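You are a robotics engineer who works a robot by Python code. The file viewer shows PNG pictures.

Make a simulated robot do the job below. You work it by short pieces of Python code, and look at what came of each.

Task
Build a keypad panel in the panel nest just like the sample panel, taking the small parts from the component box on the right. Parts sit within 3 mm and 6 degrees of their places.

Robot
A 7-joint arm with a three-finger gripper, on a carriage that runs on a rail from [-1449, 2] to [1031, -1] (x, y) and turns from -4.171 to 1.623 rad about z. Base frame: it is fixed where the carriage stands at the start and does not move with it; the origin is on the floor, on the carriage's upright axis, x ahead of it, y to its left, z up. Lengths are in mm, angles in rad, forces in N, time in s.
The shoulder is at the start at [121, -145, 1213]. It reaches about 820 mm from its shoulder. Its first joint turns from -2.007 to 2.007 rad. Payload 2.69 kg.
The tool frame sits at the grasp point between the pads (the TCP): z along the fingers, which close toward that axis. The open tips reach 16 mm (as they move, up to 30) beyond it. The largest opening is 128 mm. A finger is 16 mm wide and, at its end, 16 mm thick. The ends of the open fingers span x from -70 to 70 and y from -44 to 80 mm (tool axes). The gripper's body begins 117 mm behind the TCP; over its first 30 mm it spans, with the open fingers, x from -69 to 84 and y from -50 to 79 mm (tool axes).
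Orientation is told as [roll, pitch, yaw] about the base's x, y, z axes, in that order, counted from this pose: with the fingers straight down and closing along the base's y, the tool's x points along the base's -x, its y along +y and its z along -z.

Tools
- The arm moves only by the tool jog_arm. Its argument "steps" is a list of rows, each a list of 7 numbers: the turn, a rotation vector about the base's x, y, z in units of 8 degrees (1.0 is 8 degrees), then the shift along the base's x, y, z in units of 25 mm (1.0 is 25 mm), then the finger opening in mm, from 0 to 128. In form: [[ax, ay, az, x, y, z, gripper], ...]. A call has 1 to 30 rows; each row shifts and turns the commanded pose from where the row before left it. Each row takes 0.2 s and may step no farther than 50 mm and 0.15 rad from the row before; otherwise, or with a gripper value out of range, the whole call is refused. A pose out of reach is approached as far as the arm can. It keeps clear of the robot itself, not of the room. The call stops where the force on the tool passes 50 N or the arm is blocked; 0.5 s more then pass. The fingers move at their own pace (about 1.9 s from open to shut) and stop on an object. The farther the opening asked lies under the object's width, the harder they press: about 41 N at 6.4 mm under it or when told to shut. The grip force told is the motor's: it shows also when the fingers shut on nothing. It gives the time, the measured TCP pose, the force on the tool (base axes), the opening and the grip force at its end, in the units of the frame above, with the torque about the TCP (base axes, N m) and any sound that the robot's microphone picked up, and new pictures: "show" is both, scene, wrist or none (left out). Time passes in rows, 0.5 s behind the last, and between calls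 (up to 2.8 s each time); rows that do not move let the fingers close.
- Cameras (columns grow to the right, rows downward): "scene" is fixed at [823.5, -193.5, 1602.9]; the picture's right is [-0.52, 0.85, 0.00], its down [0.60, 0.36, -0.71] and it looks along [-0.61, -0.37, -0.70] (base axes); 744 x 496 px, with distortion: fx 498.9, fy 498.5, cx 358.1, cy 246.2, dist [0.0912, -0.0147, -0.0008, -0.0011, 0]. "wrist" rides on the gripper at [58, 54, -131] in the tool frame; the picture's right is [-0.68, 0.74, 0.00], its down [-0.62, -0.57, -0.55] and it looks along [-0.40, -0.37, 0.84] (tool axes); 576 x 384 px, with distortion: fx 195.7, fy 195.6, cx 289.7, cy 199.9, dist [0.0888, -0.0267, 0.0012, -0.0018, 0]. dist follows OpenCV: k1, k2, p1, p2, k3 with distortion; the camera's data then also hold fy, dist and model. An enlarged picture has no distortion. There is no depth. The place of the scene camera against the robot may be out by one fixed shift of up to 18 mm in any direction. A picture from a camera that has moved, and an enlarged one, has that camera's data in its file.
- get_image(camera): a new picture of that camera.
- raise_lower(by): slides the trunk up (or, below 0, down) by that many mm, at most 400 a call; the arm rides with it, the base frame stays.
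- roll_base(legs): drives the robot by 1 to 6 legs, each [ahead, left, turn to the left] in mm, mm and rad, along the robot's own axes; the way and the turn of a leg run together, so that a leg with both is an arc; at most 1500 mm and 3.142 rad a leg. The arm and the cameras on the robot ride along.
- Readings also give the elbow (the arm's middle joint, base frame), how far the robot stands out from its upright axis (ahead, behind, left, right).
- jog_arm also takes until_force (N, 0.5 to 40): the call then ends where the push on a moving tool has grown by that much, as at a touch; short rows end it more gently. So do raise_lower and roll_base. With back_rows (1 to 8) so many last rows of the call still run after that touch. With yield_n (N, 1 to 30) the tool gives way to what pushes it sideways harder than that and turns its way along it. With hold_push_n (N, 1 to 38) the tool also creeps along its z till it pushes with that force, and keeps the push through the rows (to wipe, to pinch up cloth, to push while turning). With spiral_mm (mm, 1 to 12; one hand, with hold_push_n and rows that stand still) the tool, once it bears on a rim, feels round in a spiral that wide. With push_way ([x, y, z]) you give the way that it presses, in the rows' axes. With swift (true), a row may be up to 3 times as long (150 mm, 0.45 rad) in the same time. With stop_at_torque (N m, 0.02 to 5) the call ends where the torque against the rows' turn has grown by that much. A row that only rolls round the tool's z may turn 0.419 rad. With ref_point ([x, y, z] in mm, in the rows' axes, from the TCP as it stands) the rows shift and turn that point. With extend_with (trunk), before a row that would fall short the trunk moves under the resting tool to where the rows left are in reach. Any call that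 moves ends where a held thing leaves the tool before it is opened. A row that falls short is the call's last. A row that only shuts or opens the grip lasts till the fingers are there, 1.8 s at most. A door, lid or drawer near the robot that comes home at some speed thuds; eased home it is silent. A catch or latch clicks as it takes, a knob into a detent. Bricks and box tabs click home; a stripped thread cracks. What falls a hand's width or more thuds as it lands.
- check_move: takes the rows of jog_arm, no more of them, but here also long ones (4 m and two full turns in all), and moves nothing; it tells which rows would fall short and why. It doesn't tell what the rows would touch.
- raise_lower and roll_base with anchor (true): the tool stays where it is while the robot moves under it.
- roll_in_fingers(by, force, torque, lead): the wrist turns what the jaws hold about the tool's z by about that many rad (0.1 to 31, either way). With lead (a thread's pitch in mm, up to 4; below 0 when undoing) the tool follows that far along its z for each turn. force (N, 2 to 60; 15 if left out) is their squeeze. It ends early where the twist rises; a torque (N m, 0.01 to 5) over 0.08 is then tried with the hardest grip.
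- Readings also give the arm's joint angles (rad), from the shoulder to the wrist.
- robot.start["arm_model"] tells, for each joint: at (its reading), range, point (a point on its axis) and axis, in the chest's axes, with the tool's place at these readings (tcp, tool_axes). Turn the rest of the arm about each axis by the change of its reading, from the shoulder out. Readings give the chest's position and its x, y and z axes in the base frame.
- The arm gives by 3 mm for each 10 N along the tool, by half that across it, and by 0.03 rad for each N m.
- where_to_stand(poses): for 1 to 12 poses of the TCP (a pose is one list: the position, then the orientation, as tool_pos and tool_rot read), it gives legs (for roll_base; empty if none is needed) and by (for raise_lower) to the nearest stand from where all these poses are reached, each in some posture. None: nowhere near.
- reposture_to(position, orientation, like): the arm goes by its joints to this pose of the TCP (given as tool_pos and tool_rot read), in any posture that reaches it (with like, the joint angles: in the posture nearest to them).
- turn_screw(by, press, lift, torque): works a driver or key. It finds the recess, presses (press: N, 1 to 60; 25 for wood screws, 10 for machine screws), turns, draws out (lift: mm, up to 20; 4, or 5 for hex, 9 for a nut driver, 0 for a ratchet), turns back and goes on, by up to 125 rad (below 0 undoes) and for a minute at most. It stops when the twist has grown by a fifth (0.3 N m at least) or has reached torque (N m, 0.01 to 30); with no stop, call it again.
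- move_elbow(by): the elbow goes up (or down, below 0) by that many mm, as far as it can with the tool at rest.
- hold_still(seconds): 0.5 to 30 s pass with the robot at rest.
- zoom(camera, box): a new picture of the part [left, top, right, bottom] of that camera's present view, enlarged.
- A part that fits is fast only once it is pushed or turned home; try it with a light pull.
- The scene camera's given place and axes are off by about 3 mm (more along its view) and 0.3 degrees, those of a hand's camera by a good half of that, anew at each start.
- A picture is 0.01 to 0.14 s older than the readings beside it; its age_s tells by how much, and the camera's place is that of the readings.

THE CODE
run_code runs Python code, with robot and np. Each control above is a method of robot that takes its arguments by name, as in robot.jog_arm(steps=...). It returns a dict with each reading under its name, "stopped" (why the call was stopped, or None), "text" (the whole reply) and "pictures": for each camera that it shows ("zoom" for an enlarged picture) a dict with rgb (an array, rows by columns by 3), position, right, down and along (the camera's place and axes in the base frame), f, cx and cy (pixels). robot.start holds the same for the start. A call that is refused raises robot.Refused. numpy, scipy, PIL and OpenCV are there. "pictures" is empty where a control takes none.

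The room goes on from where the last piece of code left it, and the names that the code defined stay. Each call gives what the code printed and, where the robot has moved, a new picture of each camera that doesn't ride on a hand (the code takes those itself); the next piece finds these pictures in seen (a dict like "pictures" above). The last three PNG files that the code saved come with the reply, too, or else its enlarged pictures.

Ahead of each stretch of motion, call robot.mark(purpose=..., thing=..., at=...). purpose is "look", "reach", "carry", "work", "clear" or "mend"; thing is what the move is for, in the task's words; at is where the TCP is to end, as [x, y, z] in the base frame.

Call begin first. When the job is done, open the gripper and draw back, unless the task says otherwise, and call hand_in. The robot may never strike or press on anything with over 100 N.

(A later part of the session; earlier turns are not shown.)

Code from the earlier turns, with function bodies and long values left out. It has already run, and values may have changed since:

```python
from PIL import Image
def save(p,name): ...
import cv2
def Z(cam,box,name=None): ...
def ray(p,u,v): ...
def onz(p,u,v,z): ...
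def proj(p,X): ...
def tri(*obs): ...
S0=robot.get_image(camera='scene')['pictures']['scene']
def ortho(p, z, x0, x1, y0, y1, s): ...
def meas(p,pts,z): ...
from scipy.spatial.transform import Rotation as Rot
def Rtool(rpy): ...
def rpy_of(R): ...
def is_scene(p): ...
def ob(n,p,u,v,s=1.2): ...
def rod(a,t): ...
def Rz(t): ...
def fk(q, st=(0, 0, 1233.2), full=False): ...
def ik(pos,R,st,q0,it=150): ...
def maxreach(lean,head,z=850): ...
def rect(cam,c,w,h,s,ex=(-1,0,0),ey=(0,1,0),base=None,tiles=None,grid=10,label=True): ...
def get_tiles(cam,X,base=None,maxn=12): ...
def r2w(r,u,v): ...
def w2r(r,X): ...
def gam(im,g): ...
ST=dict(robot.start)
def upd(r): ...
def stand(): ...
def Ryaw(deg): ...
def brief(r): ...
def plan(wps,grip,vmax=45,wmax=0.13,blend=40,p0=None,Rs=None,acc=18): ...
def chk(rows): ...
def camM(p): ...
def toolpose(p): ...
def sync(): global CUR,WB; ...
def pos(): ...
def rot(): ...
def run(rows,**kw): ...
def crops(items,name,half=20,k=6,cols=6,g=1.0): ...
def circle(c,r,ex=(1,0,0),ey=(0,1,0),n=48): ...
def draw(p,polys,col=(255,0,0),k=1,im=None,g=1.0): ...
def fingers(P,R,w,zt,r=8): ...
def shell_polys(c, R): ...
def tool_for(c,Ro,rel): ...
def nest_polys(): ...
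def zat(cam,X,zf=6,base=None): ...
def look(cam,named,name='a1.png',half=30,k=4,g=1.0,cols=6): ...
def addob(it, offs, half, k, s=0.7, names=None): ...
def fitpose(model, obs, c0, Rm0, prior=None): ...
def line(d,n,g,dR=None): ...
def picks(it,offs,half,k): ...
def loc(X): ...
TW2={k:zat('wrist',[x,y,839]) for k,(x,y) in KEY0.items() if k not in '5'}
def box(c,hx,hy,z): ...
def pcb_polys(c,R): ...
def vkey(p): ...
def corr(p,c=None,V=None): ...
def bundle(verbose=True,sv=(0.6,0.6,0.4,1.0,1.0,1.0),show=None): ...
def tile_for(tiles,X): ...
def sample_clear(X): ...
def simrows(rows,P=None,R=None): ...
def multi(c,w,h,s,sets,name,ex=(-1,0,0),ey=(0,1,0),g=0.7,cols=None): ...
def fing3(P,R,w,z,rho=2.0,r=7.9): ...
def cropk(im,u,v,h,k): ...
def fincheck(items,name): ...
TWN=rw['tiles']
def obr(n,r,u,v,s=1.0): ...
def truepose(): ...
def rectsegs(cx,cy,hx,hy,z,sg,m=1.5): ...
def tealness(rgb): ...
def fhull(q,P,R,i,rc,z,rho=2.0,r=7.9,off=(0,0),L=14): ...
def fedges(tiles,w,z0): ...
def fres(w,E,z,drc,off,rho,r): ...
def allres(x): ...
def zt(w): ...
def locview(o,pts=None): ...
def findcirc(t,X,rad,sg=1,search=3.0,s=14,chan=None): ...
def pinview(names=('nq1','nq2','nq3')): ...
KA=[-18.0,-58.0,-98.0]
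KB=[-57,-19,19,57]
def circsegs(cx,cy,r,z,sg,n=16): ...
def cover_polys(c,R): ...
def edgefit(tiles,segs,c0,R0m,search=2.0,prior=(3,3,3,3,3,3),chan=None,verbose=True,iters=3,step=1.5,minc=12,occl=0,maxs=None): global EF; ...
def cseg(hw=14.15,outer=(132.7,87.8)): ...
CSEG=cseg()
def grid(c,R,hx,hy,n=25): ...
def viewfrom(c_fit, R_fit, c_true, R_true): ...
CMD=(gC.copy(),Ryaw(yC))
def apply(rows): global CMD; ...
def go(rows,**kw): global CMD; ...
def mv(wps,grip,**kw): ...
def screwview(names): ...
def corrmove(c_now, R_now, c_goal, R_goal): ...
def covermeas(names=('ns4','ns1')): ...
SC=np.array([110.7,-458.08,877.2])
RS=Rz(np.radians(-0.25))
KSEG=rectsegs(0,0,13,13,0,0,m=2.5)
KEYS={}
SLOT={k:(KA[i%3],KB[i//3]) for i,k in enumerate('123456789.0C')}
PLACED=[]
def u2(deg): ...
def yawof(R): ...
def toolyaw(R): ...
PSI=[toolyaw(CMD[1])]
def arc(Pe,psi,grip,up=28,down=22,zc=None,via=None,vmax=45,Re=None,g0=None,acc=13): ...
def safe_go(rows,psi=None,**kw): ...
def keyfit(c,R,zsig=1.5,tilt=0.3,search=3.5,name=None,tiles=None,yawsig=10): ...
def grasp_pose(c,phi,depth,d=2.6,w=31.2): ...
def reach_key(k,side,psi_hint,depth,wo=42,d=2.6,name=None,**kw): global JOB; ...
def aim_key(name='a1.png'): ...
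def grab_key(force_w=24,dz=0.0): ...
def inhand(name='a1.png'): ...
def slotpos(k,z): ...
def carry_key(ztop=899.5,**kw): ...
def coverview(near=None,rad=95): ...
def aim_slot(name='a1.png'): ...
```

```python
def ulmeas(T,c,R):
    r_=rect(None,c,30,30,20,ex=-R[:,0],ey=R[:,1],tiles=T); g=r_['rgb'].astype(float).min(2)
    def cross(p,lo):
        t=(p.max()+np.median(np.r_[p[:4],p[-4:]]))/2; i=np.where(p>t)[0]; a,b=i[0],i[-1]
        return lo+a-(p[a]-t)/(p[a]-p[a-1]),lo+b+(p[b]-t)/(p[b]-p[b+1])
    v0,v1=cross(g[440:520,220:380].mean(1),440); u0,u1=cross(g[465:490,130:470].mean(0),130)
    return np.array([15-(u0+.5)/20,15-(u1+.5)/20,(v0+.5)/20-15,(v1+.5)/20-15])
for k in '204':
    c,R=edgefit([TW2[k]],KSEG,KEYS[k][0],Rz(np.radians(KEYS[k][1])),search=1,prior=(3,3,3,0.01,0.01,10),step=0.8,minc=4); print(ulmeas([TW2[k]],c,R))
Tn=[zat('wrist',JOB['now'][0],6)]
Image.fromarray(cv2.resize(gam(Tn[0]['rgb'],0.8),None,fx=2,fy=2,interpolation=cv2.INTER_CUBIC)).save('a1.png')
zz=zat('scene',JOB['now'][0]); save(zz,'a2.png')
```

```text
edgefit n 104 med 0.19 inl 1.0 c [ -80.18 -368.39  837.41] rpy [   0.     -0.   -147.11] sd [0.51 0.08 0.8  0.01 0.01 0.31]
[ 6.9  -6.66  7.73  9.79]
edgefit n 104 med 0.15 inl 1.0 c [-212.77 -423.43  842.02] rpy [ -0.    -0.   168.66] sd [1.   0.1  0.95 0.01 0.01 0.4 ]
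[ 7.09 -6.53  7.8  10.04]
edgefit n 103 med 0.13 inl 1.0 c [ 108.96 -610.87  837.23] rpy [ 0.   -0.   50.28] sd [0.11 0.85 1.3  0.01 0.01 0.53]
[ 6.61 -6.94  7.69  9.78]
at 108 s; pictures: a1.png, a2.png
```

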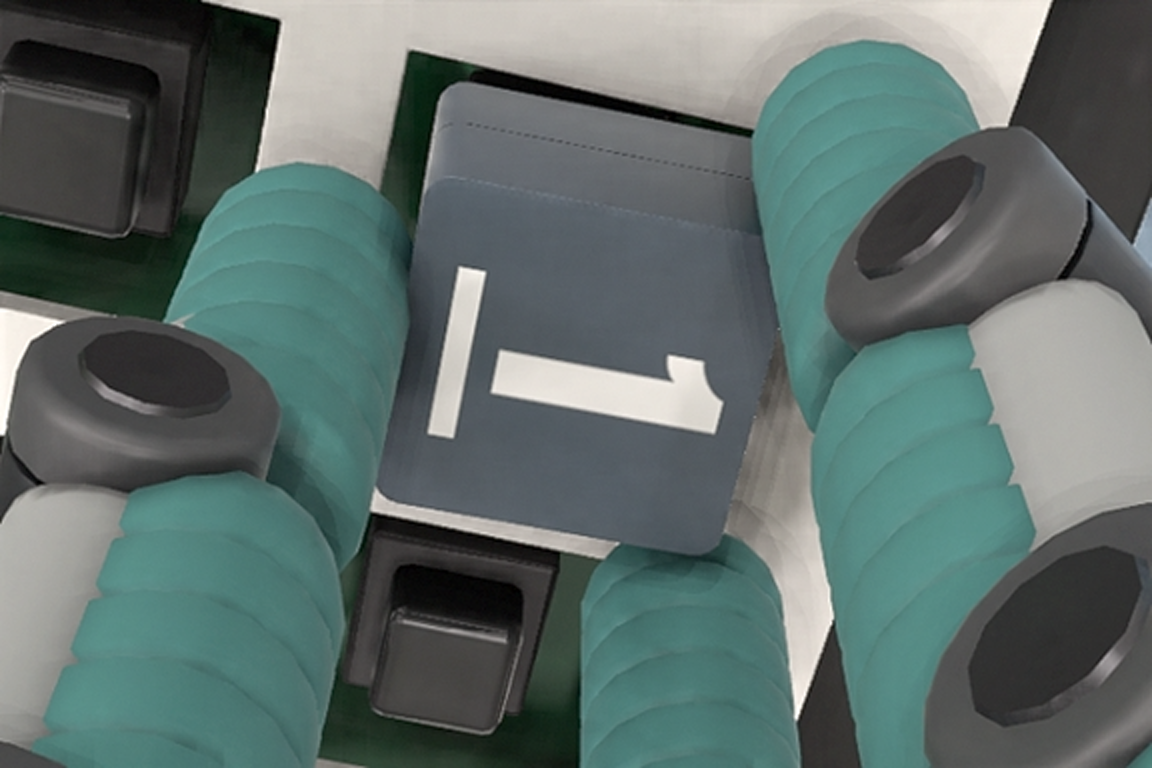

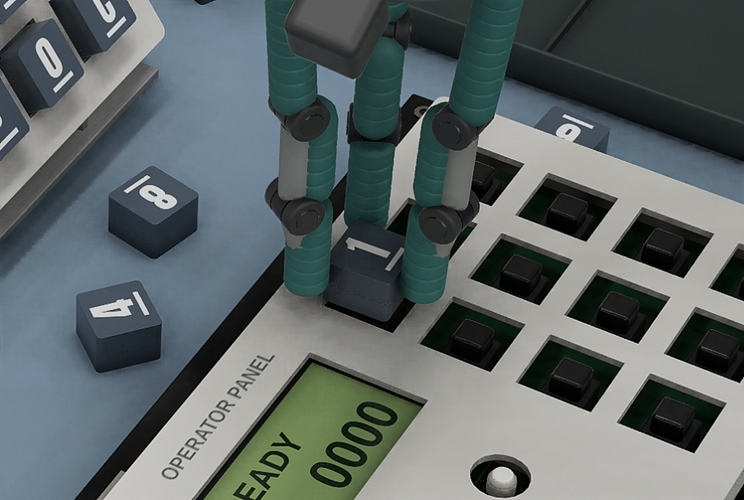

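```python
def ulseg(hx=6.78,hy=1.05,b=8.78):
    S=rectsegs(0,b,hx,hy,0,1,m=0.3); return S+S[2:]*4
c,R=edgefit(Tn+[zz],ulseg(),np.array([92.3,-516.1,898.5]),Rz(np.radians(-0.3)),search=0.8,prior=(3,3,3,0.2,0.2,5),step=0.5)
print(ulmeas(Tn,c,R))
r_=rect(None,c,36,36,20,ex=-R[:,0],ey=R[:,1],tiles=Tn); im=r_['rgb'].copy()
for P_ in [box((0,0),13,13,0),box((0,8.78),6.78,1.05,0)]: cv2.polylines(im,[np.round(w2r(r_,c+P_@R.T)*16).astype(np.int32)],False,(255,0,0),1,cv2.LINE_AA,4)
Image.fromarray(im).save('a1.png')
Image.fromarray(draw(Tn[0],[c+box((0,0),13,13,z)@R.T for z in (0,-11,-18)],k=2)).save('a2.png')
```

```text
edgefit n 89 med 0.66 inl 1.0 c [  92.04 -516.88  898.51] rpy [ 0.01 -0.    1.63] sd [3.03 0.1  0.28 0.2  0.2  0.62]
[ 8.29 -4.98  7.84  9.72]
at 108 s; pictures: a1.png, a2.png
```

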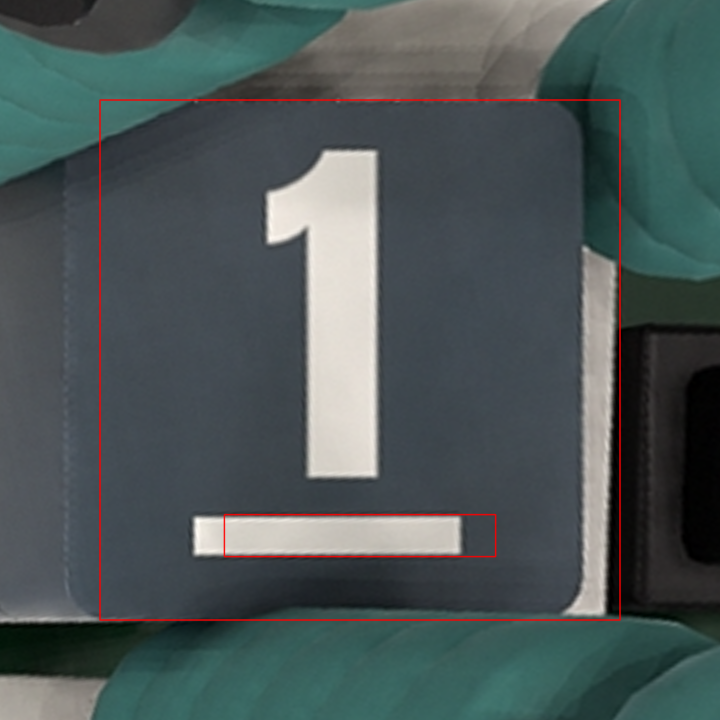

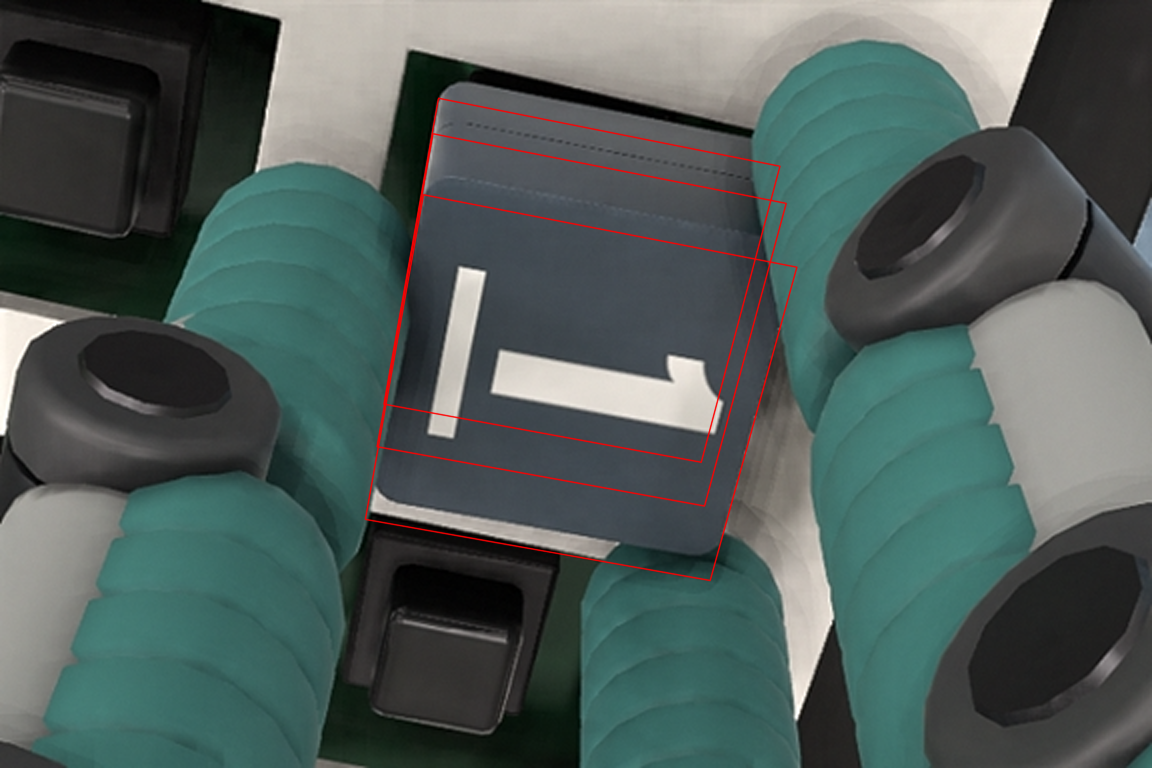

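```python
c,R=edgefit(Tn+[zz],ulseg(6.66,0.97,8.78),c+R@np.array([1.65,0,0]),R,search=0.7,prior=(3,3,3,0.2,0.2,5),step=0.5)
print(ulmeas(Tn,c,R),ulmeas([zz],c,R))
r_=rect(None,c,36,36,20,ex=-R[:,0],ey=R[:,1],tiles=Tn); im=r_['rgb'].copy(); r2_=rect(None,c,36,36,20,ex=-R[:,0],ey=R[:,1],tiles=[zz]); im2=gam(r2_['rgb'],0.7).copy()
for i_ in (im,im2):
    for P_ in [box((0,0),13,13,0),box((0,8.78),6.66,0.97,0)]: cv2.polylines(i_,[np.round(w2r(r_,c+P_@R.T)*16).astype(np.int32)],False,(255,0,0),1,cv2.LINE_AA,4)
Image.fromarray(np.hstack([im,im2])).save('a1.png')
Image.fromarray(draw(Tn[0],[c+box((0,0),13,13,z)@R.T for z in (0,-11,-18)],k=2)).save('a2.png')
Image.fromarray(draw(zz,[c+box((0,0),13,13,z)@R.T for z in (0,-18)],k=4,g=0.6)[700:1500,1000:1900]).save('a3.png')
```

```text
edgefit n 128 med 0.09 inl 1.0 c [  93.77 -516.82  898.65] rpy [ 0.01 -0.    1.77] sd [0.14 0.03 0.21 0.2  0.19 0.45]
[ 6.65 -6.61  7.84  9.71] [ 6.61 -6.41  7.86  9.7 ]
at 108 s; pictures: a1.png, a2.png, a3.png
```

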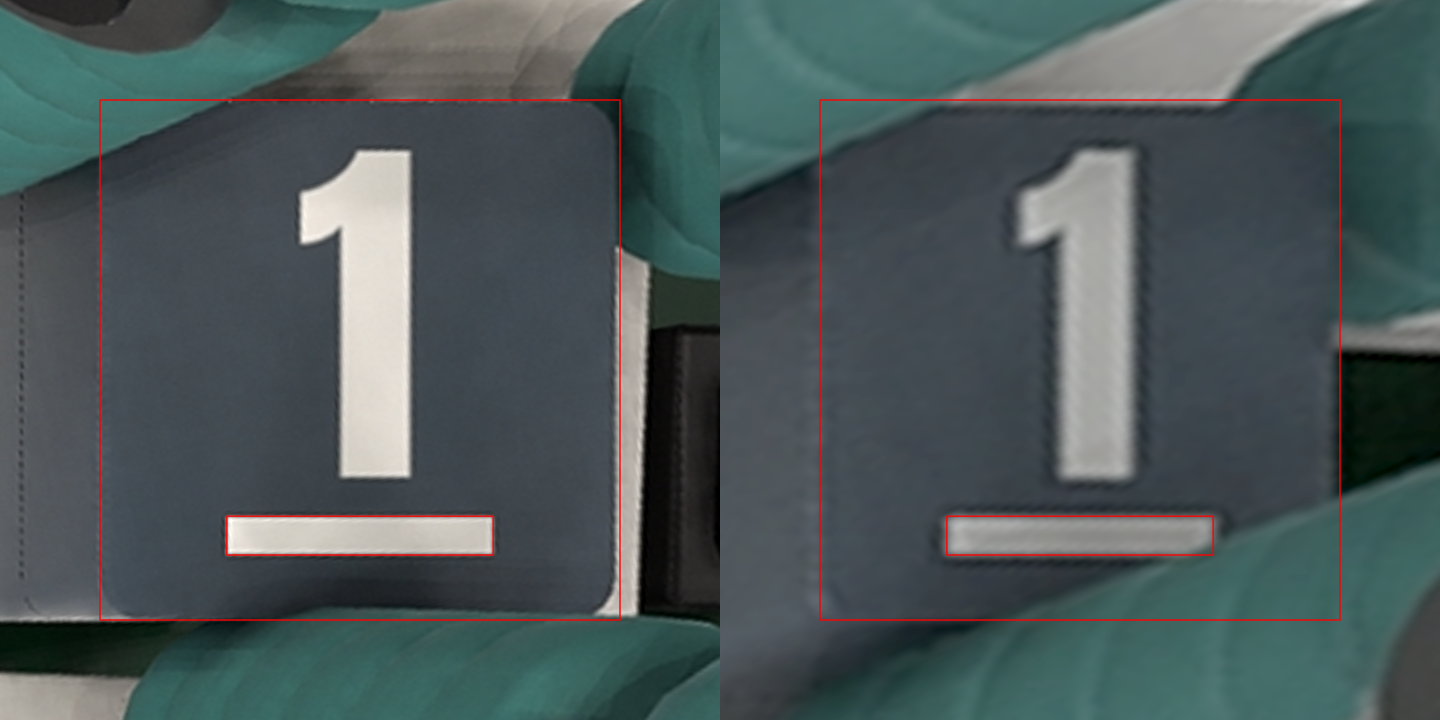

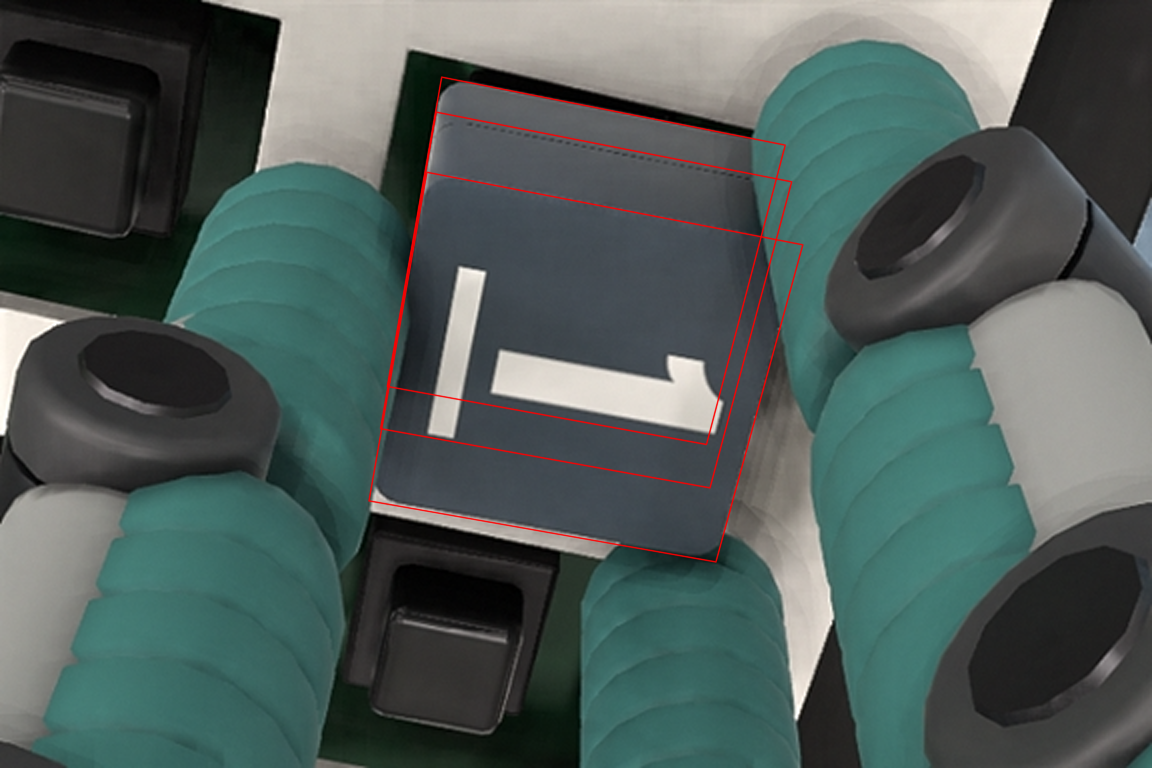

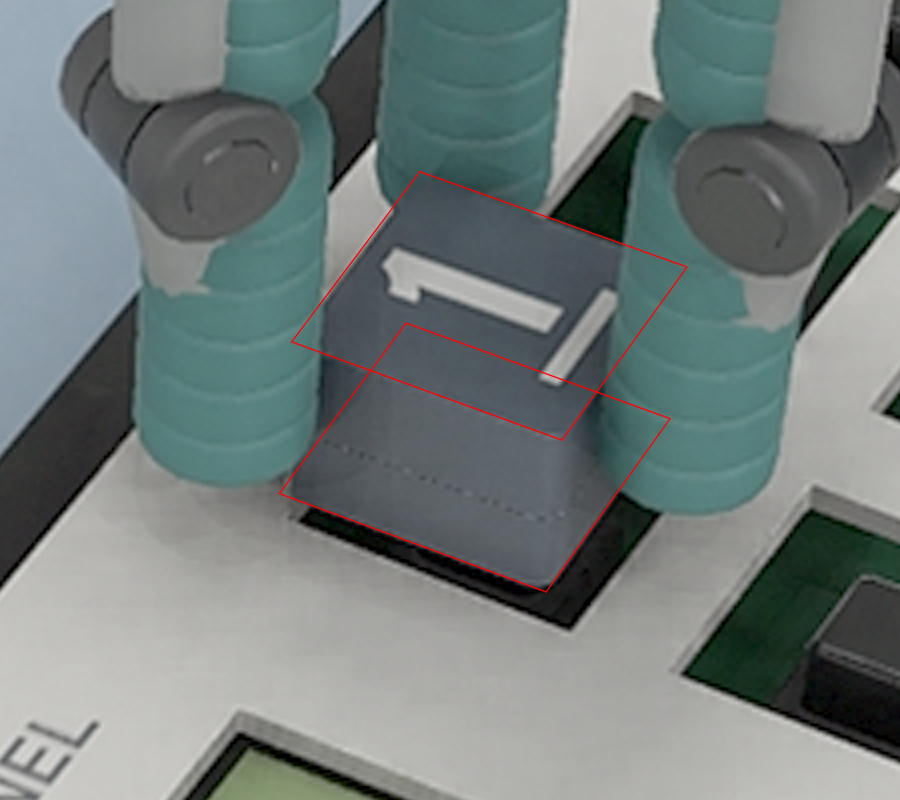

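```python
def keyfit(c,R,zsig=1.5,tilt=0.3,search=3.5,name=None,tiles=None,yawsig=10,extra=[],yawr=20):
    T=tiles or [zat('wrist',c,5 if np.linalg.norm(c-WB['position'])<175 else 6)]
    best=None
    r_=rect(None,c,50,50,10,ex=-R[:,0],ey=R[:,1],tiles=T); f=r_['rgb'].astype(np.float32); g=f.min(2)
    u0,v0=w2r(r_,c+R@np.array([0,8.8,0]))[0]; mid=g[170:330,170:330]; lo,hi=np.percentile(mid,25),np.percentile(g[150:400,150:350],97)
    for th in (0.5,0.35,0.65):
        n,lab,st,cen=cv2.connectedComponentsWithStats((g>lo+th*(hi-lo)).astype(np.uint8))
        for i in range(1,n):
            if not 1500<st[i,4]<3800: continue
            yy,xx=np.nonzero(lab==i); ev,evec=np.linalg.eigh(np.cov(xx,yy)); L,Wd=np.sqrt(12*ev[1])/10,np.sqrt(12*ev[0])/10
            ang=np.degrees(np.arctan(-evec[1,1]/evec[0,1])); dist=np.hypot(cen[i,0]-u0,cen[i,1]-v0)/10
            if abs(ang)>yawr or dist>search+4 or abs(L-13.3)>1.5 or Wd>3: continue
            cost=abs(L-13.3)+abs(Wd-1.9)+0.05*dist
            if best is None or cost<best[0]: best=(cost,r2w(r_,*cen[i]),R@Rz(np.radians(ang)))
    if best is None:
        Image.fromarray(r_['rgb']).save(name or 'a1.png'); raise RuntimeError('underline not found')
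    R1=best[2]; c1=best[1]-R1@np.array([0,8.78,0])
    c2,R2=edgefit(T+extra,ulseg(6.64,0.94)+rectsegs(0,0,12.87,12.87,0,0,m=2.5),c1,R1,search=0.6,prior=(4,4,zsig,tilt,tilt,yawsig),step=0.7,minc=5,iters=2)
    if name:
        im=draw(T[0],[c2+P_@R2.T for P_ in [box((0,0),12.87,12.87,0),box((0,0),12.87,12.87,-18),box((0,8.78),6.64,0.94,0)]],g=0.8); Image.fromarray(im).save(name)
    return c2,R2
c2,R2=keyfit(c,R,tiles=Tn); c2,R2=keyfit(c,R,tiles=Tn,extra=[zz])
rr=rect('wrist',SC+[-58,0,-0.7],130,160,7,ex=-RS[:,0],ey=RS[:,1],base=WB); im=gam(rr['rgb'],0.6).copy()
for k in SLOT:
    for h in (5.5,): cv2.polylines(im,[np.round(w2r(rr,slotpos(k,876.5)+box((0,0),h,h,0))*16).astype(np.int32)],False,(255,0,0),1,cv2.LINE_AA,4)
Image.fromarray(im).save('a1.png')
```

```text
edgefit n 106 med 0.2 inl 0.97 c [  93.91 -516.81  898.78] rpy [ 0.03 -0.13  2.2 ] sd [0.2  0.05 0.39 0.29 0.31 0.29]
edgefit n 197 med 0.17 inl 0.98 c [  93.82 -516.82  898.6 ] rpy [ 0.05 -0.06  2.27] sd [0.1  0.04 0.16 0.27 0.22 0.27]
at 108 s; pictures: a1.png
```

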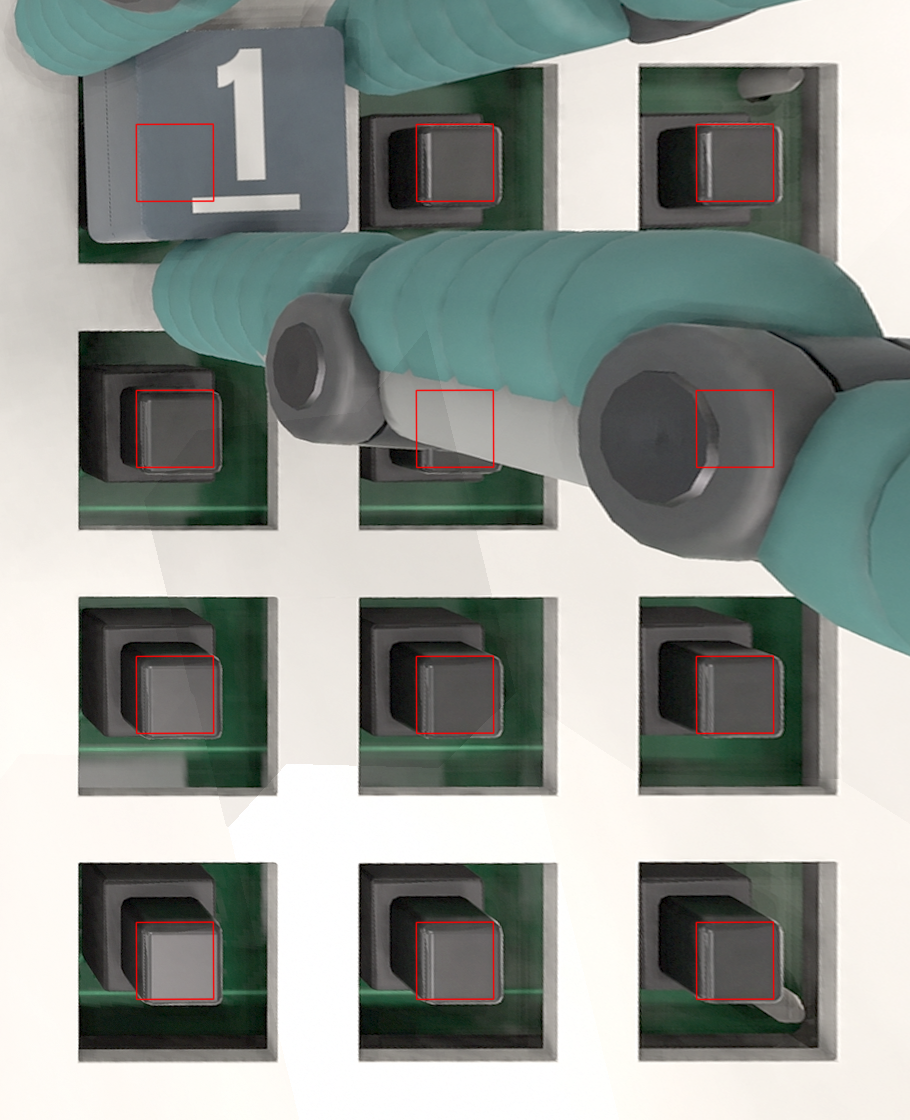

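```python
ims=[]
TSc=[zat('scene',slotpos('9',877))]
for T in (TWN,rr['tiles'],TSc):
    row=[]
    for k in '90C':
        r_=rect(None,slotpos(k,877.0),32,32,12,ex=-RS[:,0],ey=RS[:,1],tiles=T); im=gam(r_['rgb'],0.5).copy()
        for h in (6,14.15): cv2.polylines(im,[np.round(w2r(r_,slotpos(k,877)+box((0,0),h,h,0)@RS.T)*16).astype(np.int32)],False,(255,0,0),1,cv2.LINE_AA,4)
        row.append(im)
    ims.append(np.hstack(row))
Image.fromarray(np.vstack(ims)).save('a1.png')
```

```text
at 108 s; pictures: a1.png
```

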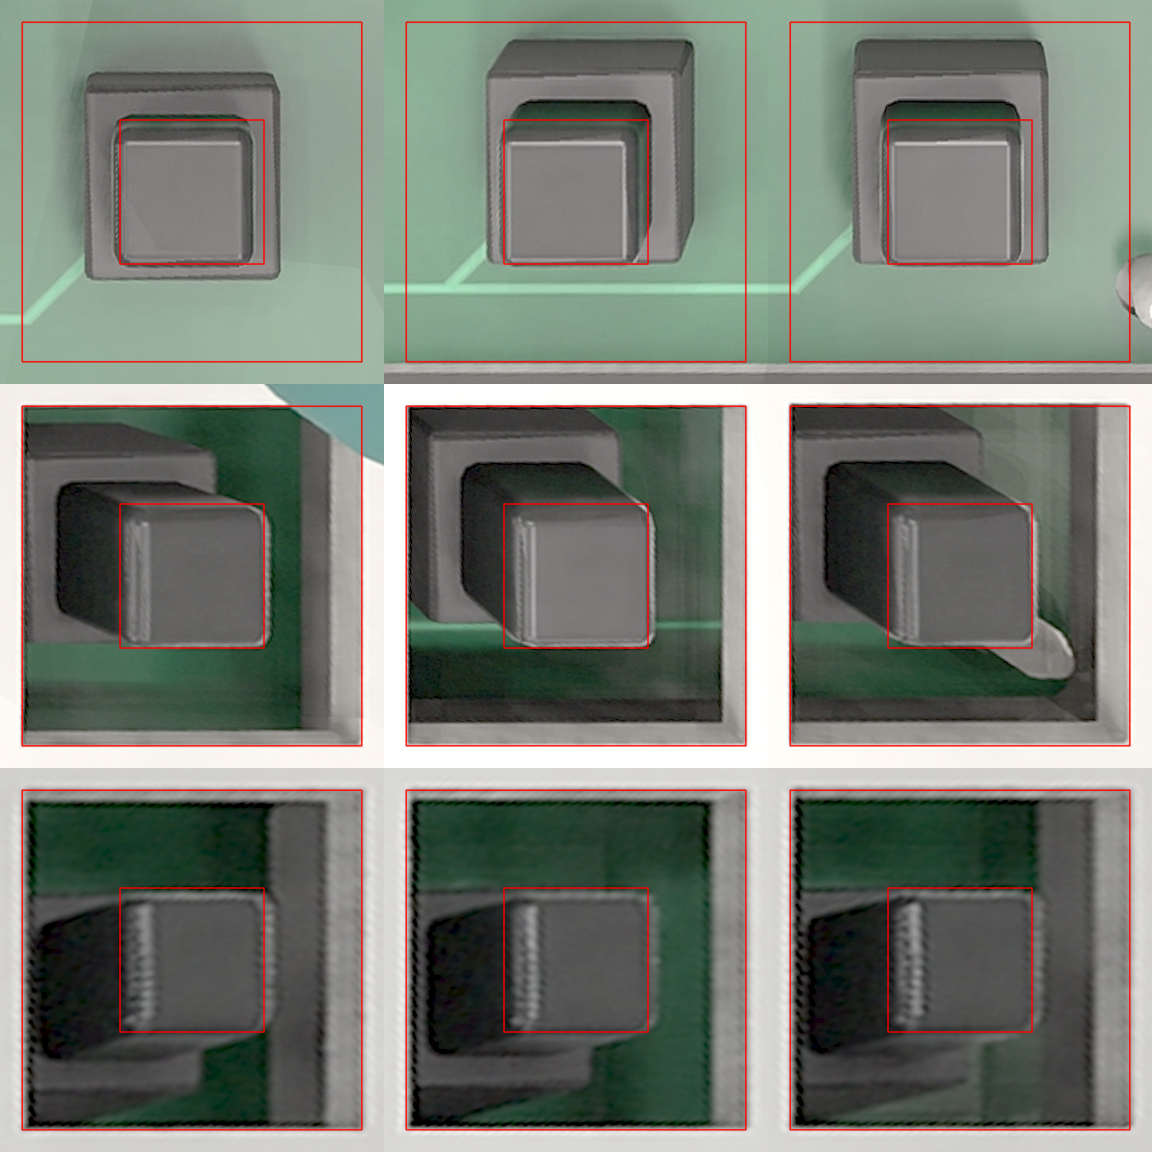

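```python
cd=SC+RS@np.array([63.7,-39.8,-3.8])
rr2=rect('wrist',cd+[0,0,0],100,58,11,ex=-RS[:,0],ey=RS[:,1],base=WB); im=rr2['rgb'].copy()
cv2.polylines(im,[np.round(w2r(rr2,cd+box((0,0),43,22,0)@RS.T)*16).astype(np.int32)],False,(255,0,0),1,cv2.LINE_AA,4); Image.fromarray(im).save('a1.png')
print(cd,corr(WB)['position'])
ims=[]
for a_ in (39.8,71.6):
    X=SC+RS@np.array([a_,20,0]); r_=rect('wrist',X,26,26,16,base=WB); im=gam(r_['rgb'],0.6).copy()
    for rad in (10,4.5): cv2.polylines(im,[np.round(w2r(r_,circle(X,rad))*16).astype(np.int32)],False,(255,0,0),1,cv2.LINE_AA,4)
    r_=rect('scene',X,26,26,16,base=S0); im2=gam(r_['rgb'],0.6).copy()
    for rad in (10,4.5): cv2.polylines(im2,[np.round(w2r(r_,circle(X,rad))*16).astype(np.int32)],False,(255,0,0),1,cv2.LINE_AA,4)
    ims.append(np.hstack([im,im2]))
Image.fromarray(np.vstack(ims)).save('a2.png')
```

```text
[ 174.23 -498.16  873.4 ] [ 168.71 -500.35 1047.61]
at 108 s; pictures: a1.png, a2.png
```

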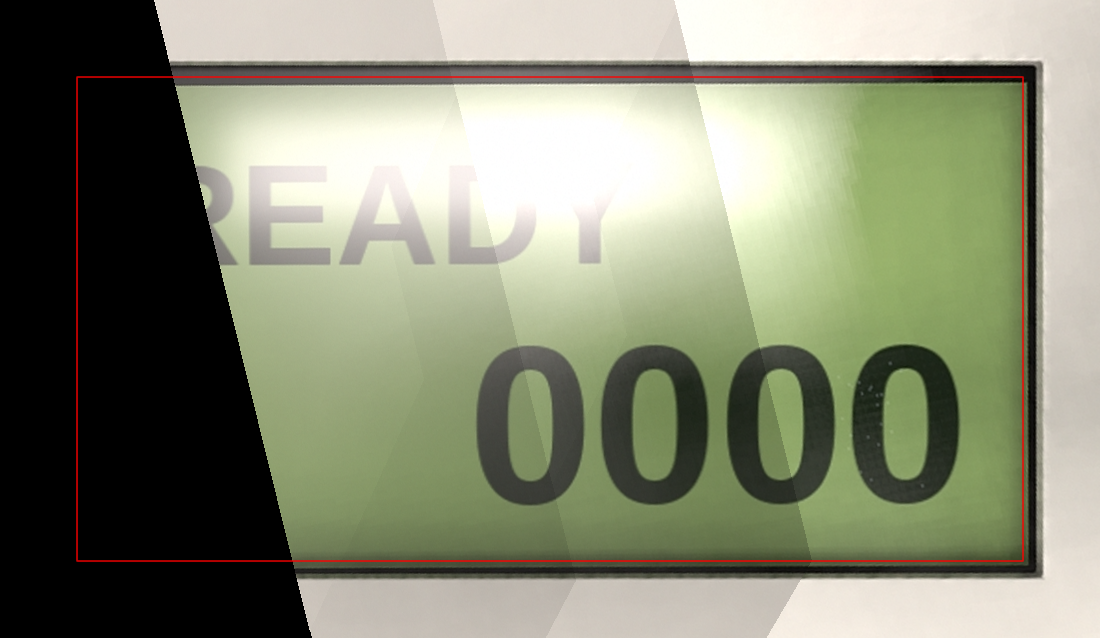

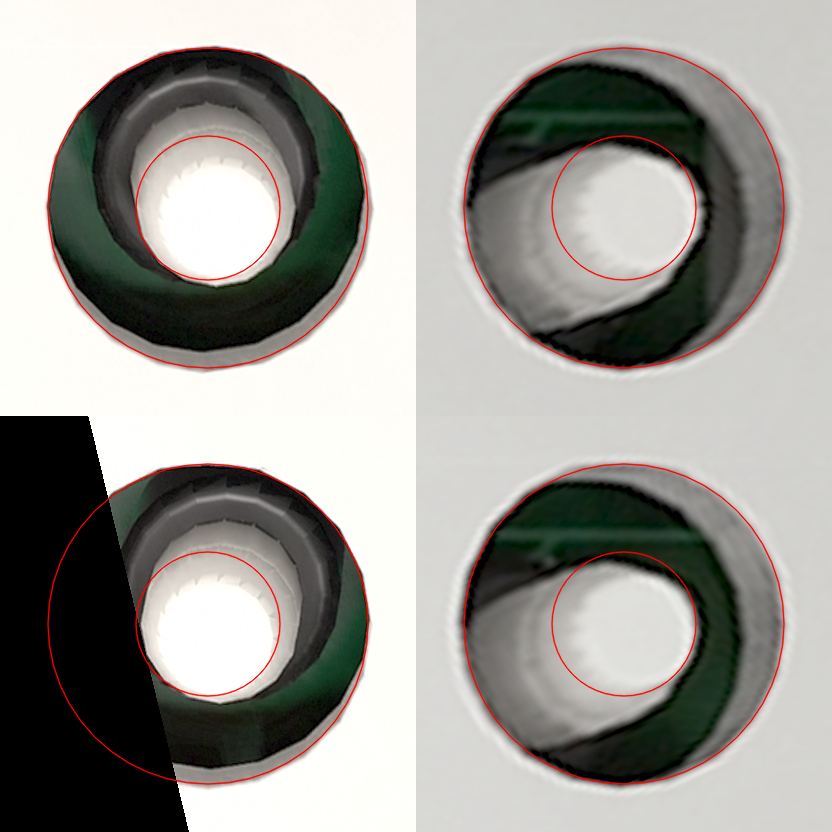

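```python
STEM=np.array([-0.3,0.2,0])
JOB['now']=(c2,R2); P,R=truepose(); JOB['rel']=(R.T@(c2-P),R.T@R2)
def align_key(ztop):
    c,R=JOB['now']; Rg=Rz(np.radians(-0.25-yawof(R)))@R
    Pn,Rn=corrmove(c,R,slotpos(JOB['k'],ztop)+STEM,Rg); PSI[0]+=(toolyaw(Rn)-PSI[0]+180)%360-180; return Pn,Rn
Pn,Rn=align_key(897.3); print(Pn-CMD[0])
rows=mv([(Pn,Rn)],24,vmax=3,acc=3)+line([0,0,-14],6,24)
r=go(rows,until_force=22)
def keyreport():
    coverview(); P,R=truepose(); c=P+R@JOB['rel'][0]; Rk=R@JOB['rel'][1]
    zz=zat('scene',c); c2,R2=keyfit(c,Rk,zsig=2,tilt=0.5,name='a1.png',extra=[zz]); print('slip',c2-c,'off slot',c2-slotpos(JOB['k'],0))
    Image.fromarray(cv2.resize(zz['rgb'][130:370,220:520],None,fx=3,fy=3,interpolation=cv2.INTER_CUBIC)).save('a2.png'); return c2,R2
keyreport()
```

```text
[-1.82  2.06 -1.3 ]
t 110.1 stop None pos [91.6, -518.0, 913.0] rot [   0.29    0.29 -126.51] F [2.9, 0.6, 17.5] T [0.27, -0.05, -0.15] w 33.2 g 40.3 
 q [-0.78, 0.215, 0.768, 1.621, -0.22, 0.873, 0.96] base [-235.4, -4.0, -1.579] chest 1155.4
 >> joints allow a turn about the tool's z of: [2.269, -4.189]
 true [  90.45 -517.9   913.47] [   0.33    0.13 -126.41]
edgefit n 247 med 0.24 inl 1.0 c [ 110.15 -458.16  876.84] rpy [ 0.04 -0.05 -0.1 ] sd [0.08 0.06 0.1  0.08 0.05 0.04]
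view [ 0.56  0.05  0.35 -0.72  0.79 -2.64]
edgefit n 187 med 0.17 inl 0.99 c [  92.69 -513.67  894.34] rpy [-0.31  5.03  2.29] sd [0.1  0.04 0.19 0.78 0.45 0.34]
slip [0.64 0.61 0.72] off slot [  0.23   1.33 894.34]
at 110 s; pictures: scene, a1.png, a2.png
```

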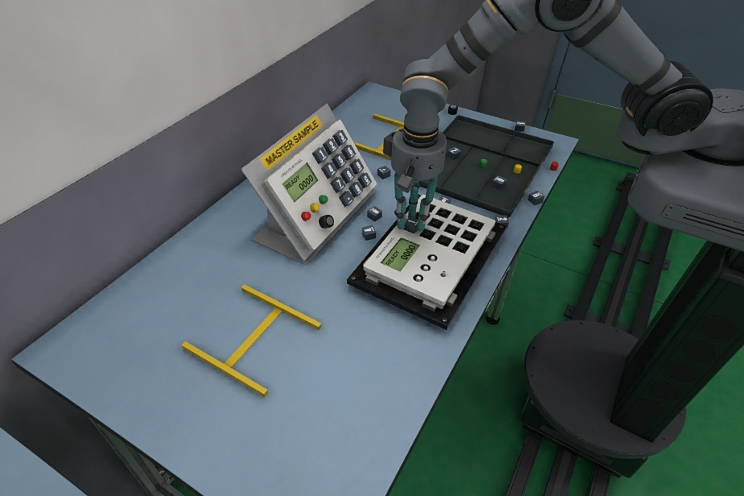

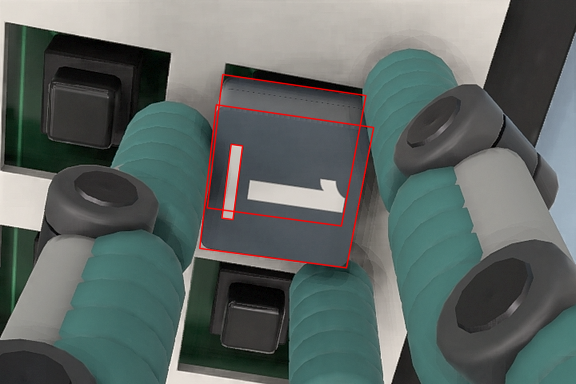

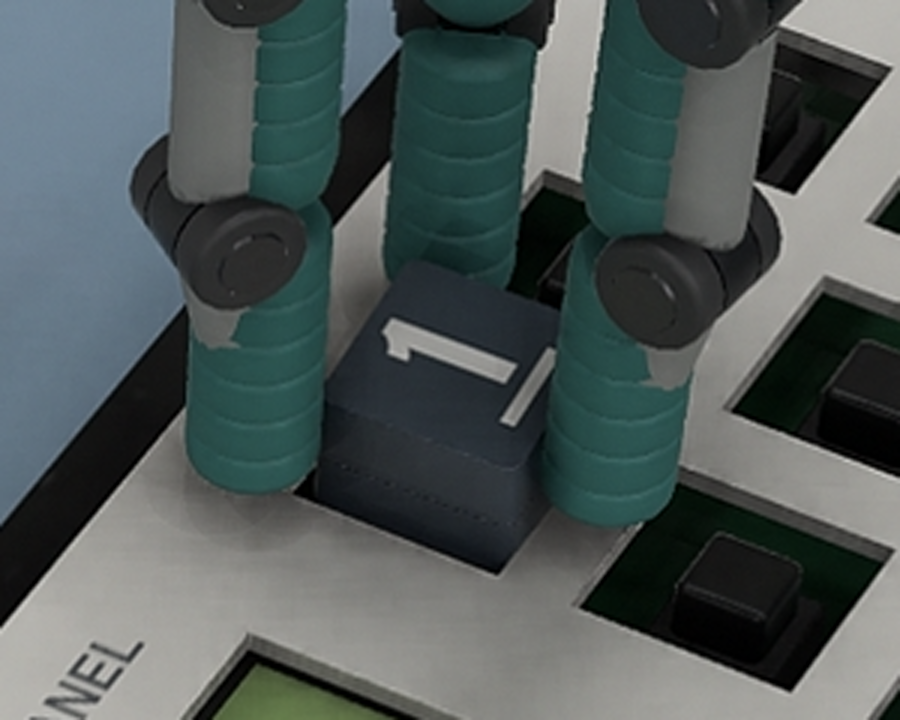

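```python
robot.mark(purpose='mend',thing='key 1 onto its switch',at=[91.0,-519.0,915.0])
print(CMD[0],truepose()[0])
r=go(line([0,0,6.5],2,24)+line([0,-0.8,2],1,24))
c2,R2=keyreport()
```

```text
[  90.3  -515.45  904.69] [  90.87 -517.74  913.89]
t 111.0 stop None pos [93.8, -516.7, 912.9] rot [   0.4     0.17 -126.17] F [3.6, -0.3, -0.9] T [-0.03, -0.1, -0.02] w 33.2 g 40.8 
 q [-0.784, 0.215, 0.761, 1.634, -0.222, 0.866, 0.962] base [-235.5, -4.0, -1.579] chest 1155.7
 >> joints allow a turn about the tool's z of: [2.269, -4.189]
 true [  91.42 -518.02  911.71] [   0.32    0.   -126.18]
edgefit n 250 med 0.23 inl 1.0 c [ 108.45 -458.28  876.8 ] rpy [ 0.02  0.06 -0.16] sd [0.08 0.06 0.09 0.07 0.05 0.04]
view [ 2.01  0.17  0.47 -0.39 -1.01 -1.65]
edgefit n 126 med 0.42 inl 0.94 c [  95.7  -513.49  893.35] rpy [-2.41  0.15  4.04] sd [0.17 0.05 0.28 1.4  0.77 0.51]
slip [1.   0.85 1.52] off slot [  3.25   1.51 893.35]
at 111 s; pictures: scene, a1.png, a2.png
```

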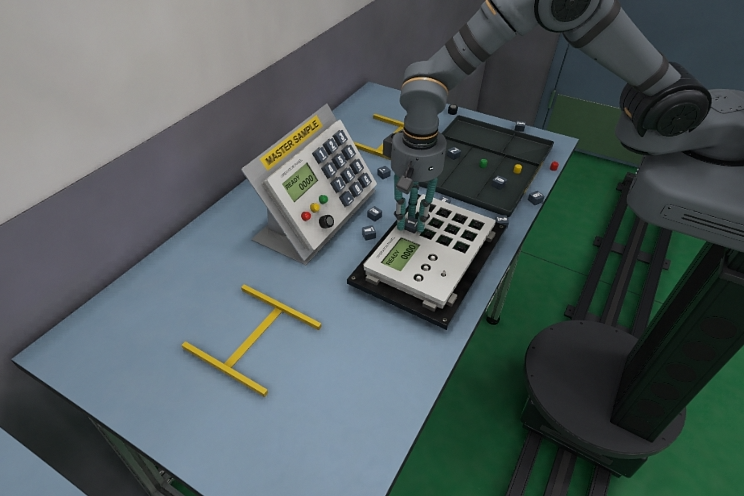

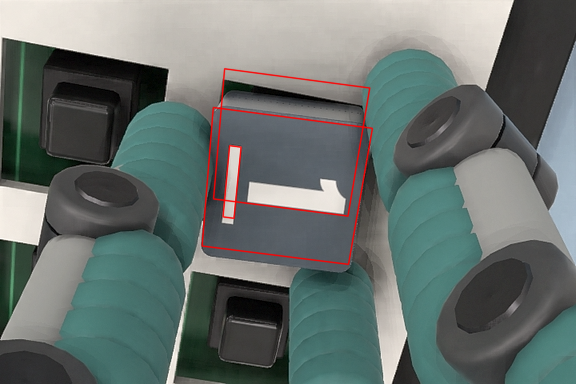

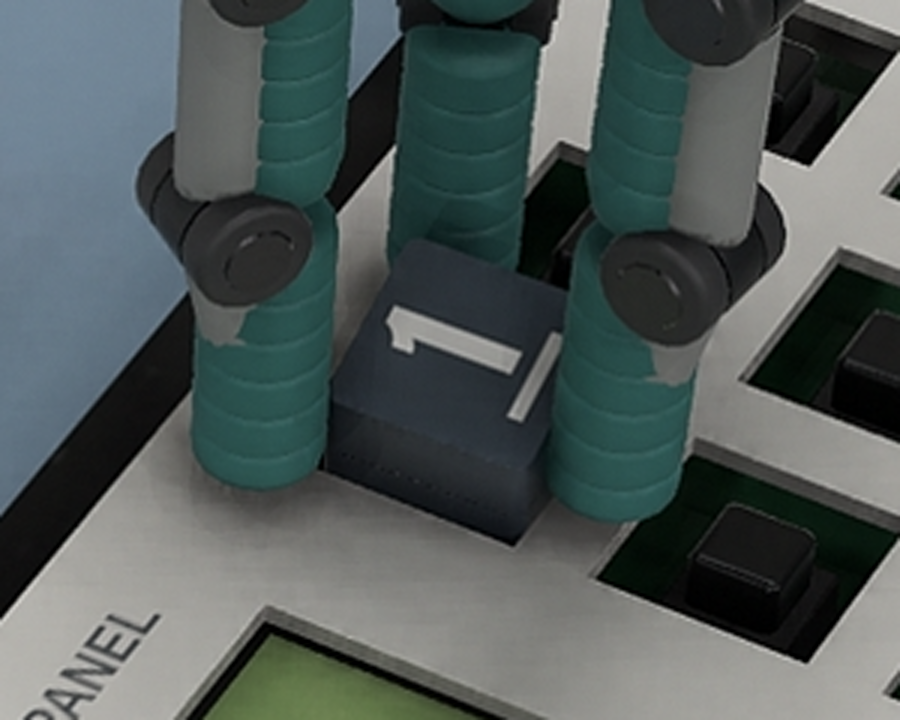

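```python
def glyphsegs(T,c,R):
    r_=rect(None,c,24,24,20,ex=-R[:,0],ey=R[:,1],tiles=T); g=cv2.GaussianBlur(r_['rgb'].astype(np.float32).mean(2),(0,0),2)
    lo=np.percentile(g[40:440,40:440],30); hi=np.percentile(g[405:425,120:360],50); m=(g>(lo+hi)/2).astype(np.uint8); m[:25]=m[-25:]=0; m[:,:70]=m[:,-70:]=0
    gy,gx=np.gradient(g); S=[]
    for cn in cv2.findContours(m,cv2.RETR_LIST,cv2.CHAIN_APPROX_NONE)[0]:
        if len(cn)<60: continue
        for u,v in cn[::10,0]:
            gr=np.array([gx[v,u],gy[v,u]]); n=np.linalg.norm(gr)
            if n<1: continue
            pt=np.array([u,v])-gr/n*(g[v,u]-(lo+hi)/2)/n; p=np.array([12-(pt[0]+.5)/20,(pt[1]+.5)/20-12,0]); nn=np.array([gr[0],-gr[1],0])/n; t=np.array([-nn[1],nn[0],0])*0.1
            S.append((p-t,p+t,nn,1))
    return S
GL={'1':glyphsegs(Tn,*JOB['now'])}; print(len(GL['1']))
Tw=[zat('wrist',c2,6)]; zz=zat('scene',c2)
best=[]
for ty in (0,6,12):
    R_=Rot.from_euler('xyz',[0,ty,3],degrees=True).as_matrix()
    c3,R3=keyfit(c2,R_,tiles=Tw,tilt=0.1); c3,R3=edgefit(Tw+[zz],GL['1'],c3,R3,search=0.9,prior=(3,3,3,10,10,10),iters=4); best.append((EF['med'],-EF['n'],c3,R3))
c3,R3=min(best,key=lambda b:b[0])[2:]
KB_=lambda c,R:[c+box((0,0),12.87,12.87,z)@R.T for z in (0,-11,-18)]
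Image.fromarray(draw(Tw[0],KB_(c3,R3),k=2)).save('a1.png'); Image.fromarray(draw(zz,KB_(c3,R3),k=4,g=0.6)[650:1400,1050:1950]).save('a2.png')
print('bottom centre off slot',c3-18*R3[:,2]-slotpos('1',0)); print((c3+box((0,0),12.87,12.87,-18)@R3.T-slotpos('1',0))[:4])
```

```text
144
edgefit n 68 med 0.32 inl 1.0 c [  96.87 -513.44  895.19] rpy [0.   0.01 4.5 ] sd [0.21 0.04 0.43 0.1  0.1  0.4 ]
edgefit n 276 med 0.36 inl 1.0 c [  95.98 -513.41  894.69] rpy [-5.83 12.18  4.98] sd [0.1  0.03 0.17 1.12 1.61 0.43]
edgefit n 105 med 0.35 inl 0.91 c [  96.73 -513.44  895.52] rpy [0.1  6.02 3.99] sd [0.17 0.04 0.4  0.1  0.11 0.28]
edgefit n 276 med 0.36 inl 1.0 c [  95.99 -513.41  894.69] rpy [-5.84 12.17  4.98] sd [0.1  0.03 0.17 1.1  1.6  0.48]
edgefit n 121 med 0.28 inl 1.0 c [  96.32 -513.49  895.27] rpy [ 0.2  12.    3.56] sd [0.13 0.03 0.28 0.1  0.1  0.24]
edgefit n 276 med 0.36 inl 1.0 c [  95.98 -513.41  894.69] rpy [-5.88 12.33  4.98] sd [0.1  0.03 0.17 1.08 1.6  0.53]
bottom centre off slot [ -0.12  -0.58 877.19]
[[-11.25 -14.4  881.23]
 [ 13.8  -12.21 875.73]
 [ 11.02  13.24 873.16]
 [-14.03  11.06 878.65]]
at 111 s; pictures: a1.png, a2.png
```

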